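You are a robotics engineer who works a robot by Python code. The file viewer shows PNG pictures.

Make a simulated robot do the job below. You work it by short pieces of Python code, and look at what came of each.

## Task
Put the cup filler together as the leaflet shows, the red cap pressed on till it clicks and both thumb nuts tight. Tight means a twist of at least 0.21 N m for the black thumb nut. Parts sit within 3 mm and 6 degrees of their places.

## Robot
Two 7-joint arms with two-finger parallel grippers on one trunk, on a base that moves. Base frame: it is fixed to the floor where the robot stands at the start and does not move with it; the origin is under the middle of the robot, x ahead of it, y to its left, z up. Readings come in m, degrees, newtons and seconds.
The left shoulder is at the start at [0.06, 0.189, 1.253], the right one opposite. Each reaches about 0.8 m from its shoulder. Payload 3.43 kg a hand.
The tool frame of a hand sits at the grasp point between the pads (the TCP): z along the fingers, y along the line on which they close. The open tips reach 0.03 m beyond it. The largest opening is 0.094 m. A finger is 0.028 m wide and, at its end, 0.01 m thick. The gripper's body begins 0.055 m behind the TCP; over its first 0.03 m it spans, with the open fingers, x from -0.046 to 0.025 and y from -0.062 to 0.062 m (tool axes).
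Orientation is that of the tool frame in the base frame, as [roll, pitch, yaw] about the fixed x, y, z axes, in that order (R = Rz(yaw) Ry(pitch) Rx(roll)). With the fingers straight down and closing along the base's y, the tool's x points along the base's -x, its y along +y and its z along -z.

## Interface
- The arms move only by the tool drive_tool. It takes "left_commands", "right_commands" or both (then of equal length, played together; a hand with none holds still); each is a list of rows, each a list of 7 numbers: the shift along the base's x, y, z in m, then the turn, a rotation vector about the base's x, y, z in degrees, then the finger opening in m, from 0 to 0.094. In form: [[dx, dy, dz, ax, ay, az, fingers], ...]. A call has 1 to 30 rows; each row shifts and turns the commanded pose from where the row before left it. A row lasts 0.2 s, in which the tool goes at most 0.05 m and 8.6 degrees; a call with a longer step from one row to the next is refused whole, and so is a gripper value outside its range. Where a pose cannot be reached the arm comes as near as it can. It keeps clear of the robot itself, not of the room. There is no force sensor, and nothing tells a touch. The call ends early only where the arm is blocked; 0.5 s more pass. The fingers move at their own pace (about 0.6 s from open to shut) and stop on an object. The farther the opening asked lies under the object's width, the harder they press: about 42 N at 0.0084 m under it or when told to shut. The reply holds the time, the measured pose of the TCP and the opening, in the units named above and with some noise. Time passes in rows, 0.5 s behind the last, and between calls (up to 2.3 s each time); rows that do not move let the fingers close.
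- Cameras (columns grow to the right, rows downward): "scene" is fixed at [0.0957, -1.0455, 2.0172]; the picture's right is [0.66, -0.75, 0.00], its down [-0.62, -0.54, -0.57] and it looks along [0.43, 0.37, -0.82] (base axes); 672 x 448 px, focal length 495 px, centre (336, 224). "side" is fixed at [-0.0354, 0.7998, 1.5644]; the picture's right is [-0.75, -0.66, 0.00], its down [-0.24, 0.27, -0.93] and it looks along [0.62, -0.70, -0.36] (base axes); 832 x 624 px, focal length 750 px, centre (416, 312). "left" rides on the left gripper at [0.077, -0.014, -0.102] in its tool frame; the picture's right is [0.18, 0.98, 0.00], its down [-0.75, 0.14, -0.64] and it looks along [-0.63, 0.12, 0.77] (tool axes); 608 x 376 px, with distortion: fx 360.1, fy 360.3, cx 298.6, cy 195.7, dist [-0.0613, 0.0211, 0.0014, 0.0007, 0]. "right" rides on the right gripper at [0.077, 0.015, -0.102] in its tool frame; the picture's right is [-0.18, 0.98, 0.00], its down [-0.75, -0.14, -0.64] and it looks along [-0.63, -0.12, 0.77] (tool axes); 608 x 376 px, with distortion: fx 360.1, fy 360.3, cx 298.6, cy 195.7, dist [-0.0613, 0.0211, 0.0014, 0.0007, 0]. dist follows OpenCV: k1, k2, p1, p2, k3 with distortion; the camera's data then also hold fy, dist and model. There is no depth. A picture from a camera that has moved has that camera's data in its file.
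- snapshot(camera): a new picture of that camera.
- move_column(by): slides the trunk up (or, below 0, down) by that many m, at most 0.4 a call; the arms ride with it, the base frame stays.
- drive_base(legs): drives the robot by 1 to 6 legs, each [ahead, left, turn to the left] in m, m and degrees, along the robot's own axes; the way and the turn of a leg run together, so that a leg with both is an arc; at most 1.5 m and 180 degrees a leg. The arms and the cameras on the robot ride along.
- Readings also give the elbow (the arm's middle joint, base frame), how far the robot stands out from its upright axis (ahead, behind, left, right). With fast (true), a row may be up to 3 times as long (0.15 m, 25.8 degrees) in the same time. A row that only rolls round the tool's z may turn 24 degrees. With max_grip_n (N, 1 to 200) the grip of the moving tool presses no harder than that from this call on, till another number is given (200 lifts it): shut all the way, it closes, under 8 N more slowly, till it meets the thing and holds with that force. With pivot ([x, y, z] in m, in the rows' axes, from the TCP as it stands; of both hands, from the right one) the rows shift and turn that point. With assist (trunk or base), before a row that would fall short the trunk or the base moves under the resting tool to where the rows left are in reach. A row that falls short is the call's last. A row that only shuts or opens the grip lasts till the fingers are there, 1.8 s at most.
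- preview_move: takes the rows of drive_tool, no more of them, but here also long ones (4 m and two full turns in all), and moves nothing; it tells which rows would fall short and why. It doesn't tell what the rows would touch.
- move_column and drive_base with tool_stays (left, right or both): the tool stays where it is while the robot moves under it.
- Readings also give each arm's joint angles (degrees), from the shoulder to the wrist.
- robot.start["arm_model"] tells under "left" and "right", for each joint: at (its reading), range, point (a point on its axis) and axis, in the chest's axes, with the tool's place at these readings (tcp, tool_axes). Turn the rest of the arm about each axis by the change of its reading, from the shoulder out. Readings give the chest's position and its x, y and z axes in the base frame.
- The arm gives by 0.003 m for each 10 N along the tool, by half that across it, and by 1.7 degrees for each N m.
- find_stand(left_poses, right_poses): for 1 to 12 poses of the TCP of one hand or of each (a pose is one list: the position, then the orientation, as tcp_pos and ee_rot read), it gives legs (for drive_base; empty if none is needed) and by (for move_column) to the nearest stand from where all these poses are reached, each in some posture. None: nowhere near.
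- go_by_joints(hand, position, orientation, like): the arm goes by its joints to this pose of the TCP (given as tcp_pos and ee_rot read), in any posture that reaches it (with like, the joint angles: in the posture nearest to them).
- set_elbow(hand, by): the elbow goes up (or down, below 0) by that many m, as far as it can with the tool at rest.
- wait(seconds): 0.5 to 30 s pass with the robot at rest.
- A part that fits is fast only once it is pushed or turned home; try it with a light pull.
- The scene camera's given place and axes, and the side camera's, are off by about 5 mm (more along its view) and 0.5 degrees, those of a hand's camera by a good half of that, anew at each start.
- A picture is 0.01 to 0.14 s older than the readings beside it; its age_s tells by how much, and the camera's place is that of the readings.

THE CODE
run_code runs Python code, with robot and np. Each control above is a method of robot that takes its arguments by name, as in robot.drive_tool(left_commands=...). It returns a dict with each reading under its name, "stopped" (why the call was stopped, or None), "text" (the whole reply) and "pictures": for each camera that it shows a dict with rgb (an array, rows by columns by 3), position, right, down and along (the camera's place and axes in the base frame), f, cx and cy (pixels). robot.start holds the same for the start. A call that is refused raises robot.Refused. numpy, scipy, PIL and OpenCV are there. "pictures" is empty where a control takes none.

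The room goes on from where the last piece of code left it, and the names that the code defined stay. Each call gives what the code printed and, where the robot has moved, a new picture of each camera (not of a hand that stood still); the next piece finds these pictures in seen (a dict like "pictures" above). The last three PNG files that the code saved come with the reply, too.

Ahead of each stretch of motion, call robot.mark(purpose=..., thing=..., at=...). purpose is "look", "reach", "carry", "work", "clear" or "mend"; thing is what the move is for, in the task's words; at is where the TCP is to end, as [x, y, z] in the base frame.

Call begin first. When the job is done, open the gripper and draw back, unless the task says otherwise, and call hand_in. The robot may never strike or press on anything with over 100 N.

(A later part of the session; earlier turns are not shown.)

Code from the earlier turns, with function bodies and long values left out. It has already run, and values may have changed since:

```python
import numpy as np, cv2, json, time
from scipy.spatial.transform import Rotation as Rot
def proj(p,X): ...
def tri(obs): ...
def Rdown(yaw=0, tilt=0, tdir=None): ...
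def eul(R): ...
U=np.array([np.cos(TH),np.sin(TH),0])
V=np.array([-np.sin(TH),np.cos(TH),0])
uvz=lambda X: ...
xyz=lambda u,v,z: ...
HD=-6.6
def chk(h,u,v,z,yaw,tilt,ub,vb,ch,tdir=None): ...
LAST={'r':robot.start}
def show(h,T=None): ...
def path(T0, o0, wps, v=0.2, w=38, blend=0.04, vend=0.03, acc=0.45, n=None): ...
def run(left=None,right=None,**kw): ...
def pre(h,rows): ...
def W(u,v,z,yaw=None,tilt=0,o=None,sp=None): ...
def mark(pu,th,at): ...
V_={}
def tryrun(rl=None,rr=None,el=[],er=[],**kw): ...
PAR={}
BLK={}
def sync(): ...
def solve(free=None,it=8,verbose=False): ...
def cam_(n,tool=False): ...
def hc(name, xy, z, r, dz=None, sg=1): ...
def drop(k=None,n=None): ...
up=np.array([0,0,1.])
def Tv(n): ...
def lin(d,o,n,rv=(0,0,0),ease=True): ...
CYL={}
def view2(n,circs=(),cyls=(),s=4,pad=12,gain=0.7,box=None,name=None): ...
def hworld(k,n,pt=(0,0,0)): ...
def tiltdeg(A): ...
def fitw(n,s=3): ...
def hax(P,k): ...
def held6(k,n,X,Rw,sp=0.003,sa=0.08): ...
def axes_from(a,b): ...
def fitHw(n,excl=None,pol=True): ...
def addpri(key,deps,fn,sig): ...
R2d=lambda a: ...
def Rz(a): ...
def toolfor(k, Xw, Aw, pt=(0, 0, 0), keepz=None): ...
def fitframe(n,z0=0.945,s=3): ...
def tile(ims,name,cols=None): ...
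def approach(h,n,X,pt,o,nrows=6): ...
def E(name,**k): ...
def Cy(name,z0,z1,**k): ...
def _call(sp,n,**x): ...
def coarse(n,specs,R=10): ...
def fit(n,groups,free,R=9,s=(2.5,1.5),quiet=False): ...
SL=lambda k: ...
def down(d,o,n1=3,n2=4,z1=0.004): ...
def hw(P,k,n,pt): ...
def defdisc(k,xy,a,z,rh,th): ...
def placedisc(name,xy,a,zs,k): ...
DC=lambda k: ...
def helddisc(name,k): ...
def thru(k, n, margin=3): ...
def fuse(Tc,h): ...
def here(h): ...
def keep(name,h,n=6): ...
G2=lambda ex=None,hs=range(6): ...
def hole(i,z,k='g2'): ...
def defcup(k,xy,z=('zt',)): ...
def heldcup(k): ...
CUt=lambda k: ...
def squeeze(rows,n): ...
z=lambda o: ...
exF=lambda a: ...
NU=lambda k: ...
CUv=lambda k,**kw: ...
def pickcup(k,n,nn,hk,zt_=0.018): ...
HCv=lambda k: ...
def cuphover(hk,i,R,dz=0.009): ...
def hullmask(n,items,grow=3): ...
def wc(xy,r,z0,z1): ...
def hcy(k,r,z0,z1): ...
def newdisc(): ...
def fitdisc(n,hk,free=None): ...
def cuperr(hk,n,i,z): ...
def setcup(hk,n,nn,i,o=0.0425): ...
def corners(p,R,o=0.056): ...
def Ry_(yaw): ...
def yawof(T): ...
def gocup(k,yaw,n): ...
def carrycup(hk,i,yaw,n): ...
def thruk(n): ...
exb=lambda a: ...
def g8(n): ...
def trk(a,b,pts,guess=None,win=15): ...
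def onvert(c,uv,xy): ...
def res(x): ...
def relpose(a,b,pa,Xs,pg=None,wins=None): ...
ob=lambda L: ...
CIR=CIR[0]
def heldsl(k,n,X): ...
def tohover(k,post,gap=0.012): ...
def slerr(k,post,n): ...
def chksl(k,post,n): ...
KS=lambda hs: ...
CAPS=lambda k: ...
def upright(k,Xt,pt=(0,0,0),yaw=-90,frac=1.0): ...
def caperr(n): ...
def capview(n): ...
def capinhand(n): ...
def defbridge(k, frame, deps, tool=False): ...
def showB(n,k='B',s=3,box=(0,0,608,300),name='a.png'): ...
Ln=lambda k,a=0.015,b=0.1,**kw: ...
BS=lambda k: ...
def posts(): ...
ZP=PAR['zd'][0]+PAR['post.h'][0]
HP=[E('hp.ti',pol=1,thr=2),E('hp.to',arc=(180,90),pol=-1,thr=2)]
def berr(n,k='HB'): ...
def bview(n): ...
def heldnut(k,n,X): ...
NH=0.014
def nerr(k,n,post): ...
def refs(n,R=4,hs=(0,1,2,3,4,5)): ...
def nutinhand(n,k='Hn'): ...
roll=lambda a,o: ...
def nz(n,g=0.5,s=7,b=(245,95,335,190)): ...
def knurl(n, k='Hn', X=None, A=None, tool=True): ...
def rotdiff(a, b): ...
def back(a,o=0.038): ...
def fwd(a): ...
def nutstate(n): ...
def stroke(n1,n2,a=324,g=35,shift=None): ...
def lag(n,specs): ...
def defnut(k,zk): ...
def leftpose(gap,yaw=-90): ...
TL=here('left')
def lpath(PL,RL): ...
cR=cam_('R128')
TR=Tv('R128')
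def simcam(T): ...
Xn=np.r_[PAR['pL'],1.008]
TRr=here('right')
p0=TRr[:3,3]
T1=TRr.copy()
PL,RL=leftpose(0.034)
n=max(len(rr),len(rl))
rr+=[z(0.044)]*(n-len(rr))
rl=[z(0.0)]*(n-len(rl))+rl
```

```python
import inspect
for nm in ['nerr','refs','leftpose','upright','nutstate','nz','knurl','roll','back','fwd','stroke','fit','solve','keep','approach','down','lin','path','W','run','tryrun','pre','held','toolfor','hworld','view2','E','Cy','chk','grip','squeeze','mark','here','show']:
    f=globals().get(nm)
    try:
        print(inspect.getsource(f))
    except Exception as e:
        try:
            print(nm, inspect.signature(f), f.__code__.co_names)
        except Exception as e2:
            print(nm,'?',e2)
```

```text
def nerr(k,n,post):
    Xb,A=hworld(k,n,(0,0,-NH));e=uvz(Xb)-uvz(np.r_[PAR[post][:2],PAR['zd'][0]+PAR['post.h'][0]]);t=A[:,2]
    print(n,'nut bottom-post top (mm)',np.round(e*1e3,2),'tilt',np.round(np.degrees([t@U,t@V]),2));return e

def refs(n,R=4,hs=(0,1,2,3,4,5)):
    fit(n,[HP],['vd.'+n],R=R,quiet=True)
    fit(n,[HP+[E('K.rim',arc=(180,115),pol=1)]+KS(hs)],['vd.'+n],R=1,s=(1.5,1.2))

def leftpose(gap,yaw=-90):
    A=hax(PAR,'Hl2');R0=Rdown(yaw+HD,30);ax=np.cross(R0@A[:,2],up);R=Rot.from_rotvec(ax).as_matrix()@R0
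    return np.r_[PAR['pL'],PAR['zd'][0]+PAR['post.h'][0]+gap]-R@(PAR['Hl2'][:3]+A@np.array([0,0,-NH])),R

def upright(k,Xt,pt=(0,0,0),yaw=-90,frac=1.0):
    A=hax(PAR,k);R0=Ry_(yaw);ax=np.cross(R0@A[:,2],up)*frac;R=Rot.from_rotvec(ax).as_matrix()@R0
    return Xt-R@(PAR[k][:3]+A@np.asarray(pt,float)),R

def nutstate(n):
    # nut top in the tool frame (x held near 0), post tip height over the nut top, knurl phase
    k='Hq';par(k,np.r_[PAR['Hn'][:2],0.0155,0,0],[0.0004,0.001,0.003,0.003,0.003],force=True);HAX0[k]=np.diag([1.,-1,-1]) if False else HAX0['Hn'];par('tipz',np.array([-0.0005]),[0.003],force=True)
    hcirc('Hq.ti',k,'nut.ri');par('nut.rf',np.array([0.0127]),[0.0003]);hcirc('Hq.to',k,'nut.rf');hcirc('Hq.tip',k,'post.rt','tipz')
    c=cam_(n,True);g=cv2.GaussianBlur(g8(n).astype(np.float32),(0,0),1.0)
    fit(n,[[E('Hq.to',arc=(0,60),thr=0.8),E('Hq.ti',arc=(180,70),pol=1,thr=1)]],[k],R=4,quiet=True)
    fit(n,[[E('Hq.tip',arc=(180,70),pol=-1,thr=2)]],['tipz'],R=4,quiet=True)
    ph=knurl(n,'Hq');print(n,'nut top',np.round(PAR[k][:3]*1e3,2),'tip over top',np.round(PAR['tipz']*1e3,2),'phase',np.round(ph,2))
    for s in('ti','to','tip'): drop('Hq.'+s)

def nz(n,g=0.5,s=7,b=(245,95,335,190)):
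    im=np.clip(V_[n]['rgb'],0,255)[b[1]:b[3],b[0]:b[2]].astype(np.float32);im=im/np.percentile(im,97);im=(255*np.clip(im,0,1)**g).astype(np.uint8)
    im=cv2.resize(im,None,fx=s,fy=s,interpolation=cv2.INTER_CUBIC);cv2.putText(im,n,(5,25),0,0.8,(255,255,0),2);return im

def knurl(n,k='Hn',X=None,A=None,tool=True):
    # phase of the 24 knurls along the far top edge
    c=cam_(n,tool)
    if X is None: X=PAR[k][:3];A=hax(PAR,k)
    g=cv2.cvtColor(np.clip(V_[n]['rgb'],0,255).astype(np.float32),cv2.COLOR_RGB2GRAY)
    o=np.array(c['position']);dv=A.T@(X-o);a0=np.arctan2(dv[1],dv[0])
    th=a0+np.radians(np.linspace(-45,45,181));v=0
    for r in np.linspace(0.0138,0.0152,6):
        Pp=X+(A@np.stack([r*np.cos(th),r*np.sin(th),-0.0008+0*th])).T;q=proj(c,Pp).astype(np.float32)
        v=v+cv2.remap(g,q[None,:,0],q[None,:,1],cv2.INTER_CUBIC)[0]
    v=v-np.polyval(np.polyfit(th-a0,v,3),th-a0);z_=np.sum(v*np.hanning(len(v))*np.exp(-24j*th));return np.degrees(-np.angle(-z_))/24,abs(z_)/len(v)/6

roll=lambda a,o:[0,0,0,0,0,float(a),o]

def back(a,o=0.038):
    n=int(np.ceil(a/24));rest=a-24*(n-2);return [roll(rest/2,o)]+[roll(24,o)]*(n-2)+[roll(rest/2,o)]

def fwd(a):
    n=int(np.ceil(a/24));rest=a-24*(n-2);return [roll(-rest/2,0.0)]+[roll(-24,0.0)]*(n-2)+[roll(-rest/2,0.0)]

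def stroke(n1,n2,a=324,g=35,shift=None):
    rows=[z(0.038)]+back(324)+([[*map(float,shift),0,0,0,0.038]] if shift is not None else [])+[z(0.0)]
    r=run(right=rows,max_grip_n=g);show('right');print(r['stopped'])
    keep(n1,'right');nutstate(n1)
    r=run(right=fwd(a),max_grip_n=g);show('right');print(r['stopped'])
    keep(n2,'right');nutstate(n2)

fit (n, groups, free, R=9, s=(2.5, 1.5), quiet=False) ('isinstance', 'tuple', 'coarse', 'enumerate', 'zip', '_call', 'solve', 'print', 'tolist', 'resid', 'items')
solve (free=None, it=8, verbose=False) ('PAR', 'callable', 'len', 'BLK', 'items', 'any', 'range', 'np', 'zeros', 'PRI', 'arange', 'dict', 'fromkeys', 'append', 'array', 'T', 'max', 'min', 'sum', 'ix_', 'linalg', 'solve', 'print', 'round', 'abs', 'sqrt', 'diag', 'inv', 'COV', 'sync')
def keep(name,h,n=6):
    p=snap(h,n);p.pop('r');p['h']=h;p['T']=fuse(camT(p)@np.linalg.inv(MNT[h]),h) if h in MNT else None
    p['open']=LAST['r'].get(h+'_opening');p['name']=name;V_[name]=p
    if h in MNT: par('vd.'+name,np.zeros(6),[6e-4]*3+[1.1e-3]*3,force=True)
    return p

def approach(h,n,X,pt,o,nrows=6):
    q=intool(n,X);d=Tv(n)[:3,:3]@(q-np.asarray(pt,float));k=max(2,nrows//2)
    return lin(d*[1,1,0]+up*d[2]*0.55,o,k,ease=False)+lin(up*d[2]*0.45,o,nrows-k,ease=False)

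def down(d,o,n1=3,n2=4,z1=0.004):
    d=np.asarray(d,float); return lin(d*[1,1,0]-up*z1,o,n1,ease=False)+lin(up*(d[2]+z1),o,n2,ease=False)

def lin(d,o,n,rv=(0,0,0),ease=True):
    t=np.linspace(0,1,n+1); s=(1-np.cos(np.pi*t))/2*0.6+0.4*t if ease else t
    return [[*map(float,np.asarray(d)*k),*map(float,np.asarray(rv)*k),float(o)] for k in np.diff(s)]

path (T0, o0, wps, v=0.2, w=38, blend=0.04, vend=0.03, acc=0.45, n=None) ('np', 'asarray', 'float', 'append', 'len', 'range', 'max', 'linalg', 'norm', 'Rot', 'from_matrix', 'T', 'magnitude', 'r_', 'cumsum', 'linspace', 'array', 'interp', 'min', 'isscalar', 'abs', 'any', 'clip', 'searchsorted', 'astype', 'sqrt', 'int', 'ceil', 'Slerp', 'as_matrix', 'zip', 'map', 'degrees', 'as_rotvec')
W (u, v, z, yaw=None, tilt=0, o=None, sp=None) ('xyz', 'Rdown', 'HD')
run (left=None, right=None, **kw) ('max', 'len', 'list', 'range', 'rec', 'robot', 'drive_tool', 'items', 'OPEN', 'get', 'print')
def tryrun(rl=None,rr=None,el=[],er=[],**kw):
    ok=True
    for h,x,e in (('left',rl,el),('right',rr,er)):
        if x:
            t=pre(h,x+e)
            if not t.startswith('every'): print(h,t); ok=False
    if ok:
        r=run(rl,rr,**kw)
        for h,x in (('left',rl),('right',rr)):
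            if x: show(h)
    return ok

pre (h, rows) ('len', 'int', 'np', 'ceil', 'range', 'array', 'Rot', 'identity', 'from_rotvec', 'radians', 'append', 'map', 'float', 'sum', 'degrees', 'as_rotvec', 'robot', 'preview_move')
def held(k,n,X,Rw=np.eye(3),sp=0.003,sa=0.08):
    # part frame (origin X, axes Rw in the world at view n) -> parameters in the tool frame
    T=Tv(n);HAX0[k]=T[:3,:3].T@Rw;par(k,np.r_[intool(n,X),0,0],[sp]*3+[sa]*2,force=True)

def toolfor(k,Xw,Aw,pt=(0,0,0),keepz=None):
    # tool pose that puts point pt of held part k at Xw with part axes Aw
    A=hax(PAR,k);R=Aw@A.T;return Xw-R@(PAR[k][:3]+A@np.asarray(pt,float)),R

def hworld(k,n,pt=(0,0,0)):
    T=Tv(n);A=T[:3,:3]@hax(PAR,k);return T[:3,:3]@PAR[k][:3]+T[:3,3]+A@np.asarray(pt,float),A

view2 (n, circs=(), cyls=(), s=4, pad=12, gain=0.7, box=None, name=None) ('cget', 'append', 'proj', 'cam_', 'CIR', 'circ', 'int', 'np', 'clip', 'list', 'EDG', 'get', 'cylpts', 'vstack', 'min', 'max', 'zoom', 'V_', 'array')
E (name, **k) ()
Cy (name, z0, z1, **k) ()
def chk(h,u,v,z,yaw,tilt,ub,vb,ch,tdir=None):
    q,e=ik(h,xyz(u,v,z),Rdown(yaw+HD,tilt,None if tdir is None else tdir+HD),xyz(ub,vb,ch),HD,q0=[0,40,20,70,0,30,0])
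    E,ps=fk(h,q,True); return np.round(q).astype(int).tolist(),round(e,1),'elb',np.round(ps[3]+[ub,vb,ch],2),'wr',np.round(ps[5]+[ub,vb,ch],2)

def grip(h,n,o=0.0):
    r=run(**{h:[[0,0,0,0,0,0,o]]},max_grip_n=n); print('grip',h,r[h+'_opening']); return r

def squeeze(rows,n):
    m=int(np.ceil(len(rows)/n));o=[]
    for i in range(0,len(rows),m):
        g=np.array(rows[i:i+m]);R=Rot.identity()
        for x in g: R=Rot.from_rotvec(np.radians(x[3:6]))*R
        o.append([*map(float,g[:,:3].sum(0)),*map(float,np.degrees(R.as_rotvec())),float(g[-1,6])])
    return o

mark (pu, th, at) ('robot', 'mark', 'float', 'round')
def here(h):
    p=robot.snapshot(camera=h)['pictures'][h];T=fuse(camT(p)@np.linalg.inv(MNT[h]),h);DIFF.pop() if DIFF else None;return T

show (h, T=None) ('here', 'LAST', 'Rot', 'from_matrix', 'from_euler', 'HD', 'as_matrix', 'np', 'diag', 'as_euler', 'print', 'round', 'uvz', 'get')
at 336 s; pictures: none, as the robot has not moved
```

```python
print(HP); print(KS([1]))
print([k for k in BLK if 'L18' in str(k) or 'L19' in str(k) or 'L17' in str(k)])
fit('L19',[HP],['vd.L19'],R=4)
fit('L19',[HP+[E('K.rim',arc=(180,115),pol=1)]+KS([1,2,3])],['vd.L19'],R=1,s=(1.5,1.2))
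print(PAR['vd.L19'])
view2('L19',['pL.t','Hl2.ti','Hl2.to','Hl2.b','K.rim','B2.L','B2.c'],['pL.c'],s=3,box=(200,0,450,260),name='a.png')
nerr('Hl2','L19','pL')
```

```text
[('e', 'hp.ti', {'pol': 1, 'thr': 2}), ('e', 'hp.to', {'arc': (180, 90), 'pol': -1, 'thr': 2})]
[('e', 'K.h1', {'arc': (0, 70), 'thr': 1.5})]
[('Hl2.ti', 'L18'), ('Hl2.to', 'L18'), ('Hl2.b', 'L18')]
L19 [[0.5, 0.0]] {'hp.ti': (158, 0.15), 'hp.to': (55, 0.15)}
L19 [[0.0, 0.0]] {'hp.ti': (160, 0.16), 'hp.to': (55, 0.15), 'K.rim': (62, 0.29), 'K.h1': (19, 0.22), 'K.h2': (28, 0.34), 'K.h3': (24, 0.22)}
[-0.0005 -0.0005  0.0003 -0.0003  0.0001  0.0008]
Traceback (most recent call last):
  File "code171", line 6, in <module>
    view2('L19',['pL.t','Hl2.ti','Hl2.to','Hl2.b','K.rim','B2.L','B2.c'],['pL.c'],s=3,box=(200,0,450,260),name='a.png')
    ~~~~~^^^^^^^^^^^^^^^^^^^^^^^^^^^^^^^^^^^^^^^^^^^^^^^^^^^^^^^^^^^^^^^^^^^^^^^^^^^^^^^^^^^^^^^^^^^^^^^^^^^^^^^^^^^^^^
ValueError: too many values to unpack (expected 3)
at 336 s; pictures: none, as the robot has not moved
```

```python
o=view2('L19',['pL.t','Hl2.ti','Hl2.to','Hl2.b','K.rim','B2.L','B2.c'],[('pL.c',-0.015,0)],s=4,box=(180,0,460,260),name='a.png')
nerr('Hl2','L19','pL')
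print(CYL['pL.c'] if 'pL.c' in CYL else None)
print([ (k,len(BLK[k]) if hasattr(BLK[k],'__len__') else 0) for k in BLK if 'pL' in str(k) or 'pR' in str(k)])
```

```text
L19 nut bottom-post top (mm) [-0.32 -1.34 34.72] tilt [-0.15 -0.19]
(['pL', 'post.r'], <function vcyl.<locals>.<lambda> at 0x7f338b40efc0>, False)
[(('pL.c', 'R9'), 3), (('pL.c', 'R7'), 3), (('pL.c', 'D0'), 3), (('pR.c', 'R8'), 3), (('pR.c', 'R0'), 3), (('pR.c', 'D0'), 3), (('pR.b', 'R8'), 3), (('fr.pL', '-'), 3), (('fr.pR', '-'), 3), (('pR.c', 'R17'), 3), (('pR.c', 'R18'), 3), (('pR.b', 'R18'), 3), (('pR.b', 'R19'), 3), (('pR.c', 'R23'), 3), (('pR.b', 'R23'), 3), (('pR.c', 'R67'), 3), (('pR.c', 'R68'), 3), (('pR.b', 'R75'), 3), (('pR.c', 'R75'), 3), (('pR.b', 'R76'), 3), (('pR.c', 'R76'), 3), (('pL.b', 'R82'), 3), (('pL.c', 'R82'), 3), (('pL.b', 'R83'), 3), (('pL.c', 'R83'), 3), (('pR.t', 'R78'), 3), (('pR.c', 'R78'), 3), (('pL.t', 'R85'), 3), (('pL.c', 'R85'), 3), (('pR.t', 'R111'), 3), (('pR.c', 'R111'), 3), (('pR.t', 'R117'), 3), (('pR.t', 'R118'), 3), (('pR.t', 'R120'), 3), (('pR.t', 'R122'), 3), (('pR.t', 'R124'), 3), (('pR.t', 'R119'), 3), (('pR.t', 'R121'), 3), (('pR.t', 'R123'), 3), (('pR.t', 'R125'), 3), (('pR.t', 'R126'), 3)]
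at 336 s; pictures: a.png
```

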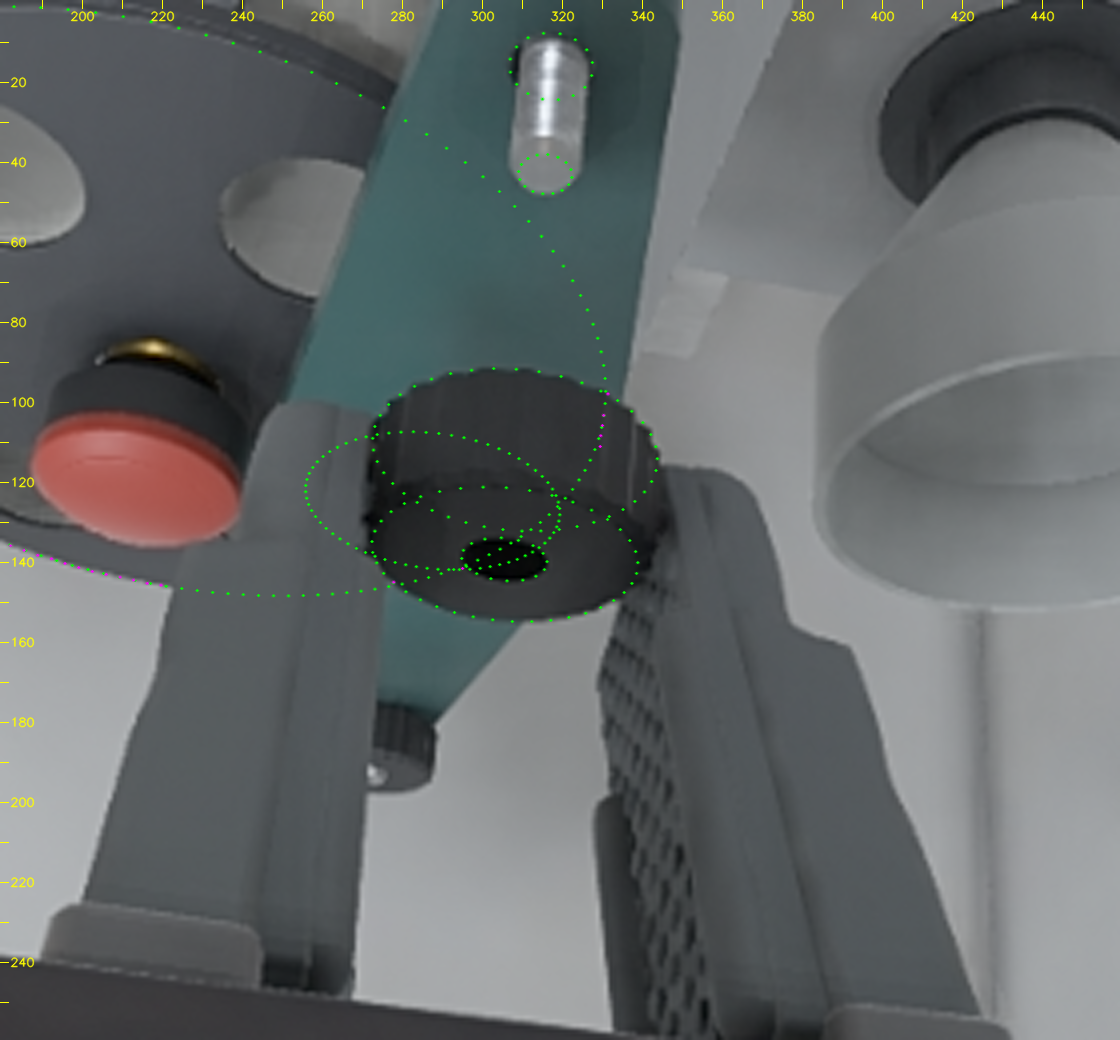

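```python
fit('L19',[[E('pL.t',arc=(180,70),thr=2),Cy('pL.c',PAR['post.h'][0]-0.012,PAR['post.h'][0]-0.003,thr=2)]],['vd.L19'],R=1,s=(1.5,1.2))
fit('L19',[[E('Hl2.ti',thr=1),E('Hl2.to',arc=(180,60),thr=1.5),E('Hl2.b',arc=(0,60),thr=1.5)]],['Hl2'],R=1,s=(1.5,1.2))
solve(['vd.L19','vd.L18','Hl2','pL','vd.R129'] )
print(PAR['Hl2'],uvz(np.r_[PAR['pL'],0]))
e=nerr('Hl2','L19','pL')
view2('L19',['pL.t','Hl2.ti','Hl2.to','Hl2.b'],[('pL.c',PAR['post.h'][0]-0.016,PAR['post.h'][0])],s=6,box=(250,0,370,170),name='a.png')
show('left')
```

```text
L19 [[0.0, 0.0]] {'pL.t': (7, 0.08)}
L19 [[0.0, 0.0]] {'Hl2.ti': (33, 0.11), 'Hl2.to': (33, 0.13), 'Hl2.b': (35, 0.34)}
[ 0.0051 -0.      0.0207 -0.0011 -0.0013] [ 0.5645 -0.6955  0.    ]
L19 nut bottom-post top (mm) [-0.24 -1.36 34.74] tilt [-0.12 -0.15]
left uvz [ 0.5647 -0.6906  1.0685] rot [ -0.   -29.55 -89.88] open 0.0282 q [-60.8, 57.5, 12.1, 49.0, 23.0, 36.9, -43.9] chest [0.2055, -0.3205, 1.2393]
at 336 s; pictures: a.png
```

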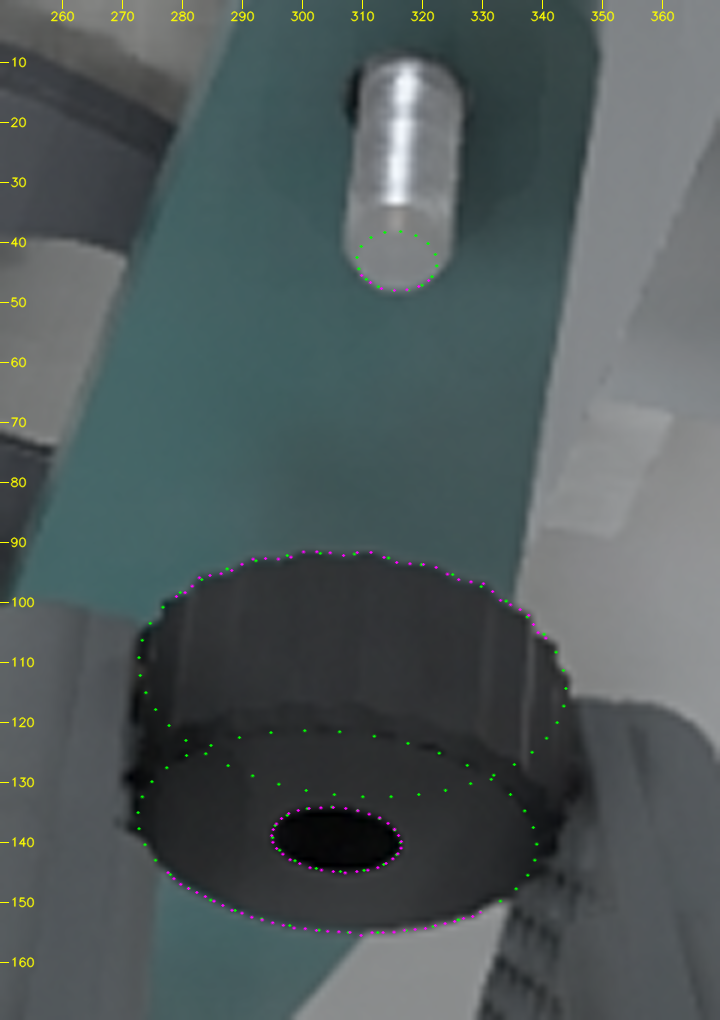

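```python
X,R=leftpose(-0.011,-90)
mark('carry','second black thumb nut onto the left post',X)
d=-e[0]*U-e[1]*V*0.95-up*(e[2]-0.003)
r=run(left=down(d,0.0,n1=2,n2=3,z1=0.016),max_grip_n=25);show('left');print(r['stopped'])
keep('L20','left');keep('R130','right')
fit('L20',[HP],['vd.L20'],R=4)
fit('L20',[HP+[E('K.rim',arc=(180,115),pol=1)]+KS([1,2,3])],['vd.L20'],R=1,s=(1.5,1.2))
nerr('Hl2','L20','pL')
view2('L20',['pL.t','Hl2.ti','Hl2.to','Hl2.b','B2.L'],[('pL.c',PAR['post.h'][0]-0.016,PAR['post.h'][0])],s=6,box=(240,40,380,170),name='a.png')
```

```text
left uvz [ 0.5634 -0.6884  1.0361] rot [  0.04 -29.56 -89.9 ] open 0.0282 q [-60.7, 59.6, 14.0, 48.7, 25.0, 33.6, -46.5] chest [0.2055, -0.3205, 1.2393]
None
L20 [[-0.5, 0.0]] {'hp.ti': (123, 0.23), 'hp.to': (64, 0.18)}
L20 [[0.0, 0.0]] {'hp.ti': (123, 0.24), 'hp.to': (64, 0.17), 'K.rim': (62, 0.34), 'K.h1': (22, 0.31), 'K.h2': (31, 0.27), 'K.h3': (23, 0.14)}
L20 nut bottom-post top (mm) [-0.68  1.35  2.4 ] tilt [-0.16 -0.13]
at 337 s; pictures: scene, left, side, a.png
```

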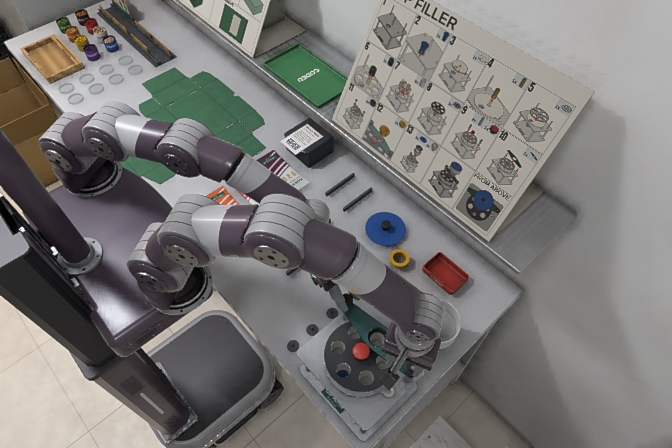

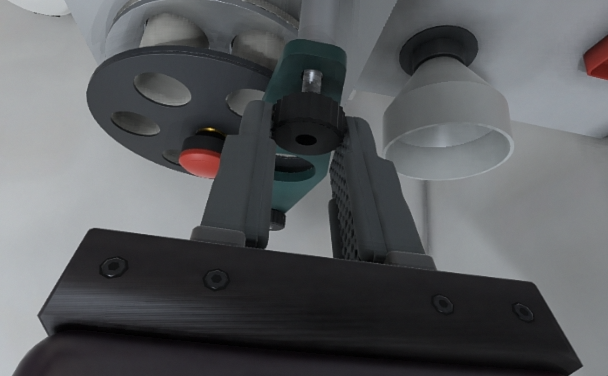

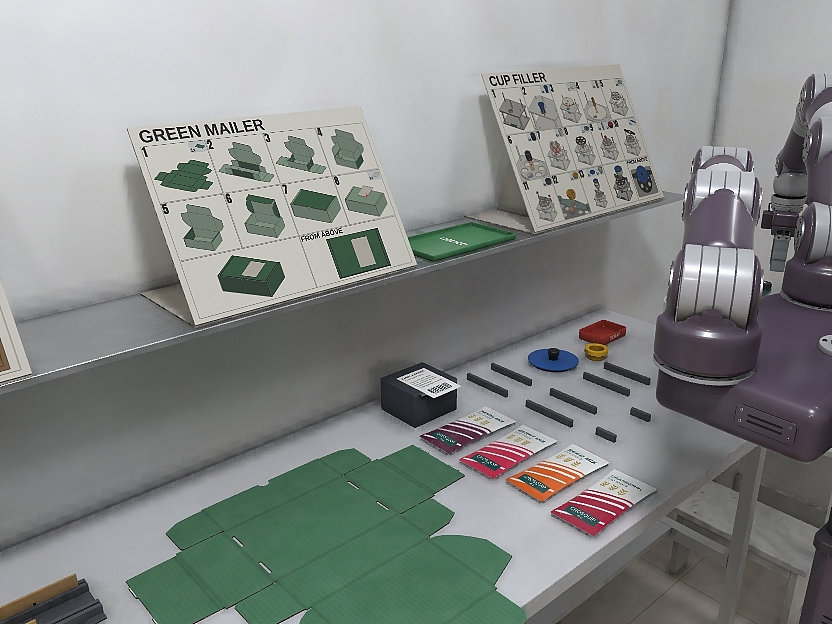

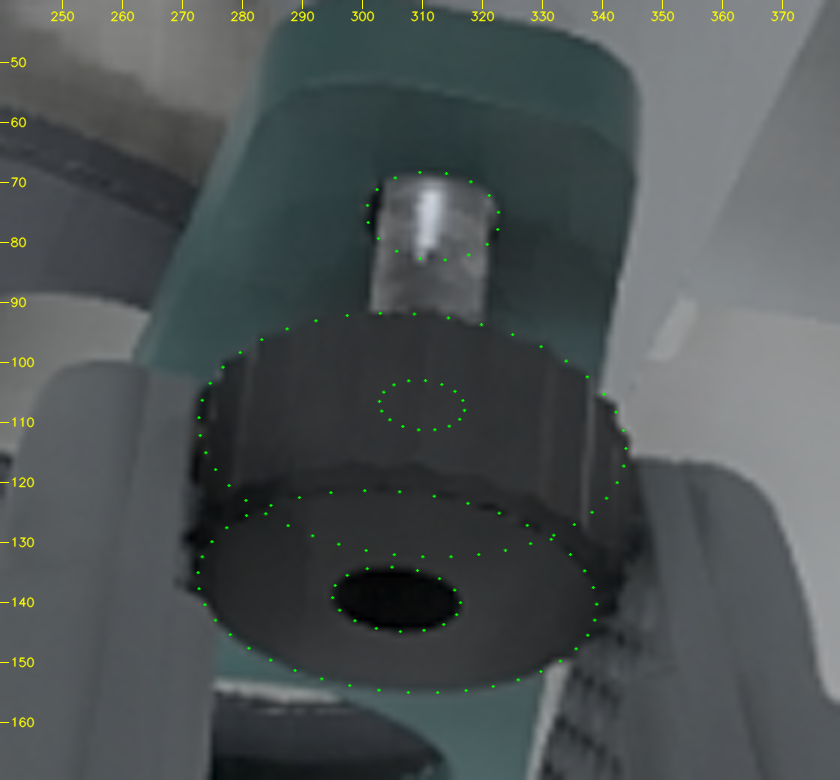

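```python
try:
    fit('R130',[HP],['vd.R130'],R=4)
except Exception as ex: print(ex)
Xb,A=hworld('Hl2','L20',(0,0,-NH));Xt,_=hworld('Hl2','L20',(0,0,0))
c=cam_('R130')
th=np.linspace(0,2*np.pi,40)
im=np.clip(V_['R130']['rgb'],0,255).astype(np.uint8)
b=(500,140,608,260);s=8
zz=cv2.resize((255*(im[b[1]:b[3],b[0]:b[2]]/255.)**0.7).astype(np.uint8),None,fx=s,fy=s,interpolation=cv2.INTER_CUBIC)
for X0,rr in ((Xb,0.015),(Xt,0.015),(np.r_[PAR['pL'],ZP],0.003),(np.r_[PAR['pL'],0.9828],0.004)):
    P=X0+(np.stack([rr*np.cos(th),rr*np.sin(th),0*th])).T
    for q in proj(c,P): cv2.circle(zz,(int((q[0]-b[0]+.5)*s),int((q[1]-b[1]+.5)*s)),2,(0,255,0),-1)
from PIL import Image
Image.fromarray(zz).save('a.png');Image.fromarray(im).save('b.png')
```

```text
R130 [[0.0, 0.5]] {'hp.ti': (80, 0.37), 'hp.to': (4, 0.12)}
at 337 s; pictures: a.png, b.png
```

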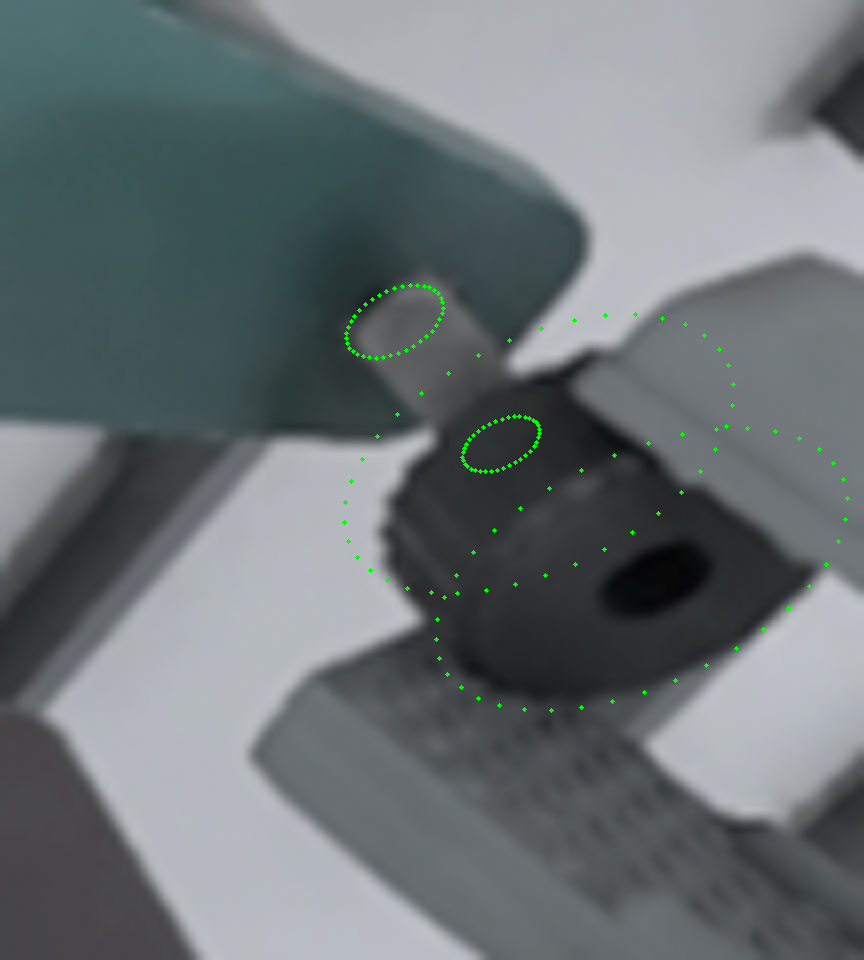

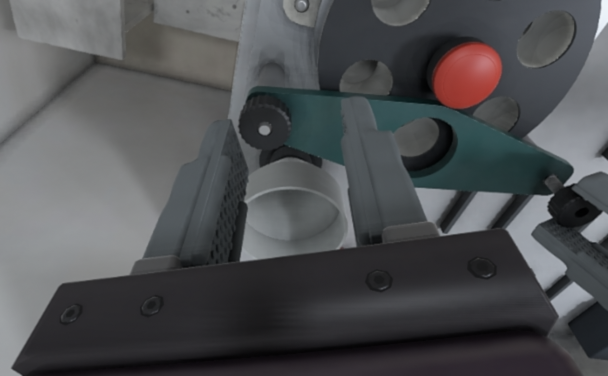

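```python
print(np.round(V_['R129']['T'][:3,3]-V_['R130']['T'][:3,3],5),PAR['vd.R129'],PAR['vd.R130'])
print([k for k in BLK if 'R129' in str(k)])
fit('R129',[HP],['vd.R129'],R=4)
view2('R129',['pL.t','B2.L','B2.c'],[],s=10,box=(520,150,608,220),name='a.png')
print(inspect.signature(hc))
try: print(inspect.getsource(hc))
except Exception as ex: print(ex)
print(CIR['pL.t'],CIR['Hl2.ti'],PAR['nut.ri'],PAR['post.rt'],PAR['post.r'])
```

```text
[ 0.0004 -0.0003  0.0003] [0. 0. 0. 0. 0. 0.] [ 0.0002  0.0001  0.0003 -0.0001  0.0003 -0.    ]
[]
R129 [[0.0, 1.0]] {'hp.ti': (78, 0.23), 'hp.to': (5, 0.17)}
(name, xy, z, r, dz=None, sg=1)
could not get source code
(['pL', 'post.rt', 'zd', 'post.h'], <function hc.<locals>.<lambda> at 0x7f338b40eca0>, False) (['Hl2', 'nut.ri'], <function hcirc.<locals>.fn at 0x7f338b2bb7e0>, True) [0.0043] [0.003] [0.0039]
at 337 s; pictures: a.png
```

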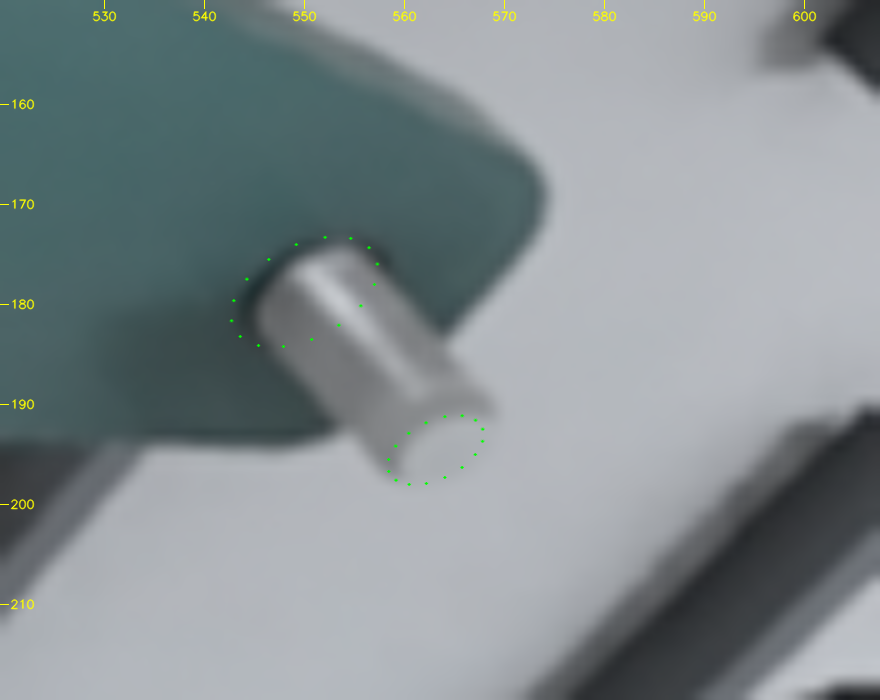

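```python
V_['R130']['T']=V_['R129']['T'].copy();PAR['vd.R130'][:]=PAR['vd.R129'];drop('hp.ti','R130');drop('hp.to','R130')
fit('R129',[[E('pL.t',arc=(0,90),thr=1.0),E('B2.L',arc=(0,100),thr=1.0)]],['vd.R129'],R=1,s=(1.5,1.2))
PAR['vd.R130'][:]=PAR['vd.R129']
sync() if 'sync' in globals() else None
def darkhole(n,uv,rad=9):
    g=cv2.cvtColor(np.clip(V_[n]['rgb'],0,255).astype(np.float32),cv2.COLOR_RGB2GRAY);s=8
    x0,y0=int(uv[0])-rad-4,int(uv[1])-rad;p=cv2.resize(g[y0:y0+2*rad+1,x0:x0+2*rad+9],None,fx=s,fy=s,interpolation=cv2.INTER_CUBIC)
    lo=np.percentile(p,3);hi=np.percentile(p,60);m=(p<(lo+hi)/2).astype(np.uint8)
    nl,lab=cv2.connectedComponents(m);k=lab[int((uv[1]-y0)*s),int((uv[0]-x0)*s)]
    cs,_=cv2.findContours((lab==k).astype(np.uint8),cv2.RETR_EXTERNAL,cv2.CHAIN_APPROX_NONE);e=cv2.fitEllipse(cs[0])
    return np.array([x0+(e[0][0]+.5)/s-.5,y0+(e[0][1]+.5)/s-.5]),np.array(e[1])/s
a,da=darkhole('R130',(582,212));b,db=darkhole('L20',(306,139.5),11);print(a,da,b,db)
Xt,_=hworld('Hl2','L20');print(proj(cam_('L20'),Xt[None]),proj(cam_('R130'),Xt[None]))
t=tri([(cam_('R130'),a),(cam_('L20'),b)]);print(t)
Xn=t[0] if isinstance(t,tuple) else t
print((uvz(Xn)-uvz(np.r_[PAR['pL'],ZP+NH]))*1e3)
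```

```text
R129 [[0.0, 0.5]] {'pL.t': (8, 0.45), 'B2.L': (8, 0.86)}
[581.671  211.9842] [ 7.8379 14.8036] [305.4842 139.3689] [10.4964 21.2729]
[[305.5615 139.5317]] [[580.9438 211.7827]]
(array([ 0.4802, -0.754 ,  1.0157]), [[0.0, -0.0], [0.0, 0.0]])
[-0.801   1.7024  2.4893]
at 337 s; pictures: none, as the robot has not moved
```

```python
d=U*0.00065-V*0.00125-up*0.0085
r=run(left=down(d,0.0,n1=2,n2=4,z1=0.0005),max_grip_n=25);show('left');print(r['stopped'])
keep('L21','left');keep('R131','right')
V_['R131']['T']=V_['R129']['T'].copy();PAR['vd.R131'][:]=PAR['vd.R129']
fit('L21',[HP],['vd.L21'],R=4)
fit('L21',[HP+[E('K.rim',arc=(180,115),pol=1)]+KS([1,2,3])],['vd.L21'],R=1,s=(1.5,1.2))
nerr('Hl2','L21','pL')
Xt,_=hworld('Hl2','L21');pa=proj(cam_('R131'),Xt[None])[0];pb=proj(cam_('L21'),Xt[None])[0];print(pa,pb)
try:
    a,da=darkhole('R131',pa);b,db=darkhole('L21',pb,11);print(a,da,b,db)
    Xn=tri([(cam_('R131'),a),(cam_('L21'),b)])[0];print((uvz(Xn)-uvz(np.r_[PAR['pL'],ZP+NH]))*1e3)
except Exception as ex: print(ex)
view2('L21',['pL.t','Hl2.ti','Hl2.to','Hl2.b','B2.L'],[],s=6,box=(240,40,380,170),name='a.png')
```

```text
left uvz [ 0.5656 -0.6904  1.0277] rot [ -0.03 -29.67 -90.04] open 0.0282 q [-60.6, 61.3, 13.8, 47.4, 25.4, 33.4, -47.0] chest [0.2053, -0.3204, 1.2393]
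None
L21 [[0.0, 0.5]] {'hp.ti': (104, 0.24), 'hp.to': (62, 0.18)}
L21 [[0.0, 0.0]] {'hp.ti': (103, 0.2), 'hp.to': (62, 0.18), 'K.rim': (60, 0.33), 'K.h1': (13, 0.2), 'K.h2': (31, 0.37), 'K.h3': (27, 0.32)}
L21 nut bottom-post top (mm) [ 0.83 -0.34 -6.33] tilt [-0.08 -0.09]
[569.0583 203.7912] [305.5615 139.5317]
[569.9768 203.3258] [ 8.0853 13.6402] [305.469  139.3762] [10.4906 21.3046]
[ 0.6154  0.0092 -6.3027]
at 339 s; pictures: scene, left, side, a.png
```

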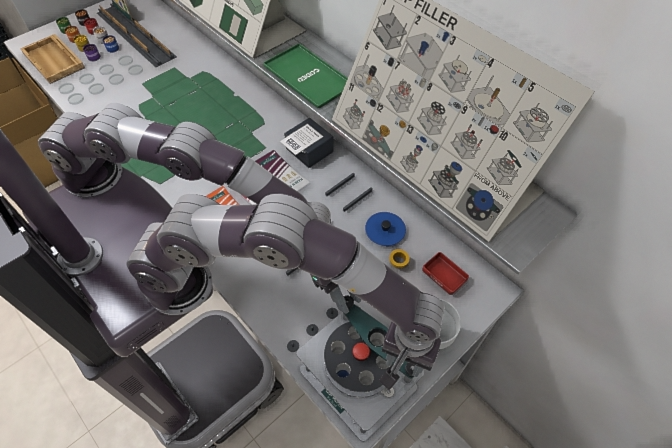

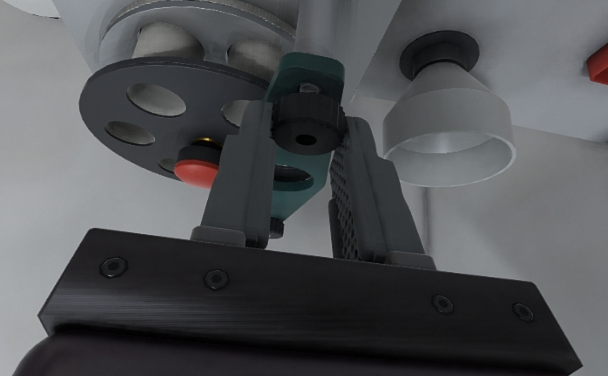

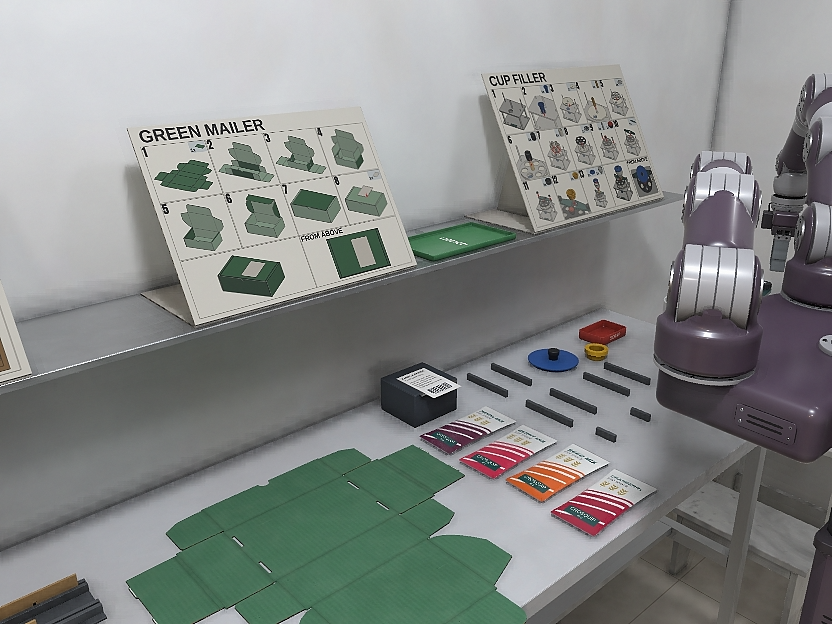

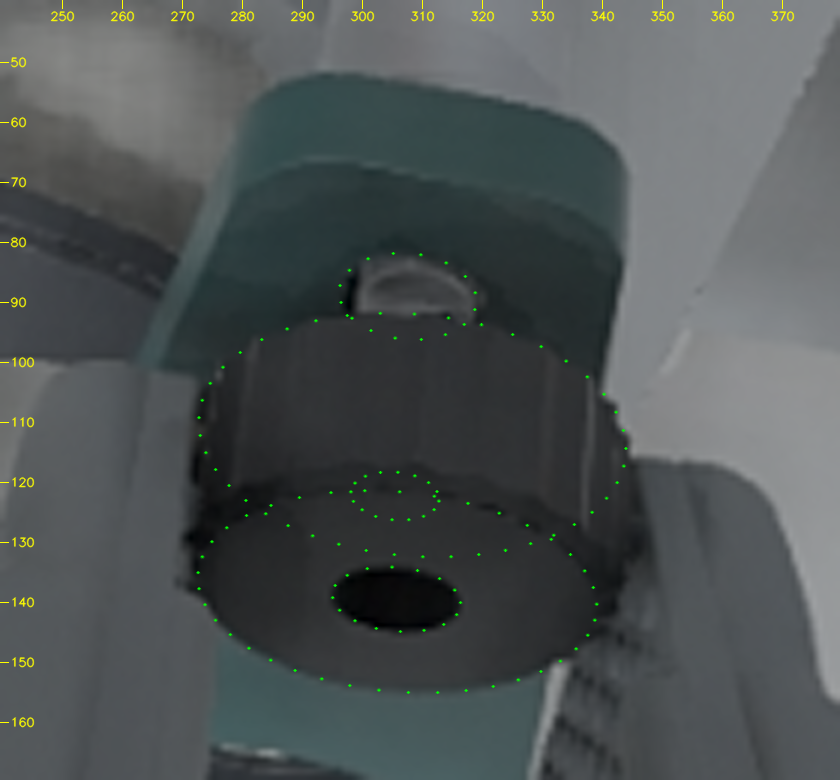

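```python
for a in [(0.59,-0.60,1.085,-86,30),(0.66,-0.36,1.085,-68,30),(0.66,-0.2,1.08,-55,28),(0.64,-0.12,1.07,-45,25),(0.64,-0.1,1.07,-45,15),(0.62,-0.05,1.07,-40,10)]:
    print(a,chk('left',*a,0.241,-0.296,1.239))
for a in [(0.5645,-0.6955,1.05,122,0),(0.5645,-0.6955,1.017,122,0),(0.826,-0.636,0.845,0,0),(0.826,-0.636,0.845,0,10)]:
    print(a,chk('right',*a,0.241,-0.296,1.239))
show('right');show('left')
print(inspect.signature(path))
```

```text
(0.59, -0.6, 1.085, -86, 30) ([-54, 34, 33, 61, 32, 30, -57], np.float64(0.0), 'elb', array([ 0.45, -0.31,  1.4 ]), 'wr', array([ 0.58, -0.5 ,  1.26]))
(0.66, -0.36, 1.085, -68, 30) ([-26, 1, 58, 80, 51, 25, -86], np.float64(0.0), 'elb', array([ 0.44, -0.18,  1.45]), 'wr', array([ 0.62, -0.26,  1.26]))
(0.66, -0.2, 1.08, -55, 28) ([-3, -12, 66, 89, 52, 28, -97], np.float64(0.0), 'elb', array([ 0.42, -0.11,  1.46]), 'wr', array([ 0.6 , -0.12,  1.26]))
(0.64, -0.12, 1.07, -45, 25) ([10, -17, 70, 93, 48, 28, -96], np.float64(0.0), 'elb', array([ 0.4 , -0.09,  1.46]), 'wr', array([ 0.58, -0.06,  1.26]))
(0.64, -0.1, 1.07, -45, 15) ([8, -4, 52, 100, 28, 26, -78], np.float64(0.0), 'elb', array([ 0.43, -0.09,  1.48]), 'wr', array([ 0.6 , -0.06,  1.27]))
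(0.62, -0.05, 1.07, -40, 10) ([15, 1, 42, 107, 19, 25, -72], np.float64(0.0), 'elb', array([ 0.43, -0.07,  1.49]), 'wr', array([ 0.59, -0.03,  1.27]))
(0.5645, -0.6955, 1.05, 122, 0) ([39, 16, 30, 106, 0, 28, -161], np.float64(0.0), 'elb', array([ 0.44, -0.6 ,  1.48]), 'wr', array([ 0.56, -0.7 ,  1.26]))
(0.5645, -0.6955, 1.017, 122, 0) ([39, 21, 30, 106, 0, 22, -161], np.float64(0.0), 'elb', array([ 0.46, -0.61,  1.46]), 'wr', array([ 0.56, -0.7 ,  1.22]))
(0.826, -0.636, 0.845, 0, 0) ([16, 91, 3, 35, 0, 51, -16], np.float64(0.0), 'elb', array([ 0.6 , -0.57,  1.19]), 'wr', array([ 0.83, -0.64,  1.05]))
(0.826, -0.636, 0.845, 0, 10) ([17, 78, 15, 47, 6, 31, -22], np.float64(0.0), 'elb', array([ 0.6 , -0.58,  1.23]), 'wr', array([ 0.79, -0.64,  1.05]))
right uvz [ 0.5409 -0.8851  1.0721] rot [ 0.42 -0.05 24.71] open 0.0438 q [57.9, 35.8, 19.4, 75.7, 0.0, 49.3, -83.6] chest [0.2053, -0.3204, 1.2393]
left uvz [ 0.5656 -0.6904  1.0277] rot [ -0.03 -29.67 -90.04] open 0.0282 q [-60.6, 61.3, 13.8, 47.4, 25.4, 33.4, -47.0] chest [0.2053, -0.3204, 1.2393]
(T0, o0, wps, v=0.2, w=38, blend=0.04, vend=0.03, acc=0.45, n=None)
at 339 s; pictures: none, as the robot has not moved
```

```python
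r=run(left=lin(-U*0.0004-up*0.0045,0.0,2),max_grip_n=25);show('left')
keep('L22','left');fit('L22',[HP],['vd.L22'],R=4);nerr('Hl2','L22','pL')
T=here('left');p0=T[:3,3];u0=uvz(p0)
rl=[z(0.046),z(0.046)]+path(T,0.046,[(p0+up*0.022+V*0.010,None,0.046),W(0.59,-0.60,1.085,-86,30,0.046),W(0.66,-0.36,1.085,-68,28,0.046),W(0.64,-0.10,1.07,-45,15,0.046)],v=0.24,w=38,blend=0.03)
Tr=here('right');pl=uvz(np.r_[PAR['pL'],0])
rr=path(Tr,0.044,[W(0.56,-0.76,1.066,88,0,0.044),W(pl[0],pl[1],1.050,122,0,0.044),W(pl[0],pl[1],1.0215,122,0,0.044)],v=0.15,w=40,blend=0.015)
print(len(rl),len(rr))
n0=9
rr2=[z(0.044)]*n0+rr;rl2=rl+[z(0.046)]*(len(rr2)-len(rl))
# clearance between the two TCPs along the way
pa=p0+np.cumsum(np.array(rl2)[:,:3],0);pb=Tr[:3,3]+np.cumsum(np.array(rr2)[:,:3],0)
print(len(rr2),np.round(np.linalg.norm(pa-pb,axis=1),3))
print(pre('left',rl2));print(pre('right',rr2))
```

```text
left uvz [ 0.5654 -0.691   1.0229] rot [  0.   -29.56 -89.98] open 0.0282 q [-60.7, 61.6, 14.0, 47.4, 25.5, 33.0, -47.0] chest [0.2055, -0.3206, 1.2393]
L22 [[-0.5, -1.0]] {'hp.ti': (92, 0.24), 'hp.to': (62, 0.13)}
L22 nut bottom-post top (mm) [  1.3   -1.11 -10.19] tilt [-0.12 -0.11]
18 15
24 [0.202 0.202 0.207 0.234 0.275 0.319 0.365 0.411 0.457 0.492 0.522 0.551 0.58  0.61  0.638 0.657 0.664 0.66  0.646 0.632 0.618 0.604 0.601 0.602]
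every row is in reach
every row is in reach
at 339 s; pictures: scene, left, side
```

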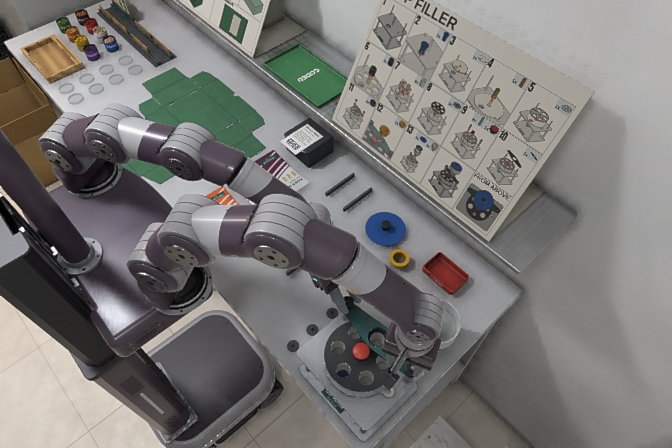

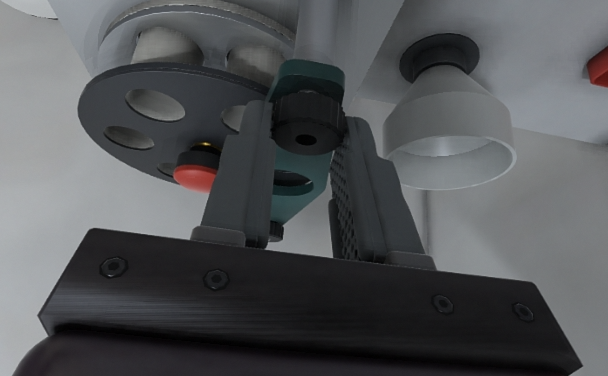

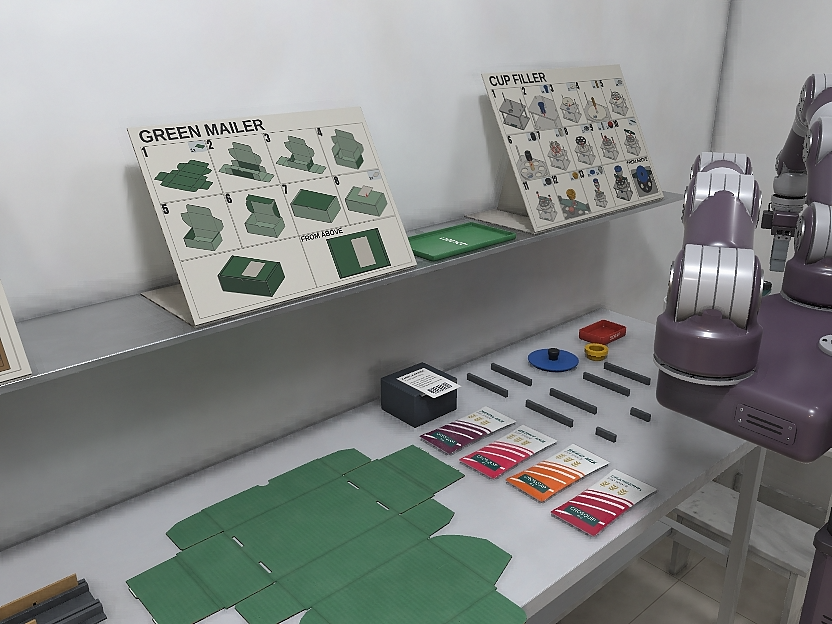

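```python
rr=path(Tr,0.044,[W(0.56,-0.76,1.066,90,0,0.044),W(pl[0],pl[1],1.052,122,0,0.044),W(pl[0],pl[1],1.040,122,0,0.044)],v=0.15,w=40,blend=0.012)
n0=6
rr2=[z(0.044)]*n0+rr;m=max(len(rr2),len(rl));rl2=rl+[z(0.046)]*(m-len(rl));rr2=rr2+[z(0.044)]*(m-len(rr2))
mark('clear','second black thumb nut: left hand lets go and makes room for the right',xyz(0.64,-0.10,1.07))
tryrun(rl2,rr2);print(LAST['r']['stopped'])
keep('R132','right')
view2('R132',['pL.t','B2.L','B2.c','K.rim'],[],s=2,box=(0,0,608,376),name='a.png')
```

```text
left uvz [ 0.6414 -0.0997  1.0711] rot [ -0.28 -14.94 -44.98] open 0.0464 q [9.1, 0.6, 45.3, 104.6, 31.4, 23.8, -81.5] chest [0.2065, -0.319, 1.2431]
right uvz [ 0.5652 -0.6946  1.0417] rot [ -0.32  -0.34 122.15] open 0.0438 q [37.9, 14.8, 35.7, 101.8, 0.8, 27.8, -161.6] chest [0.2065, -0.319, 1.2431]
None
at 344 s; pictures: scene, right, left, side, a.png
```

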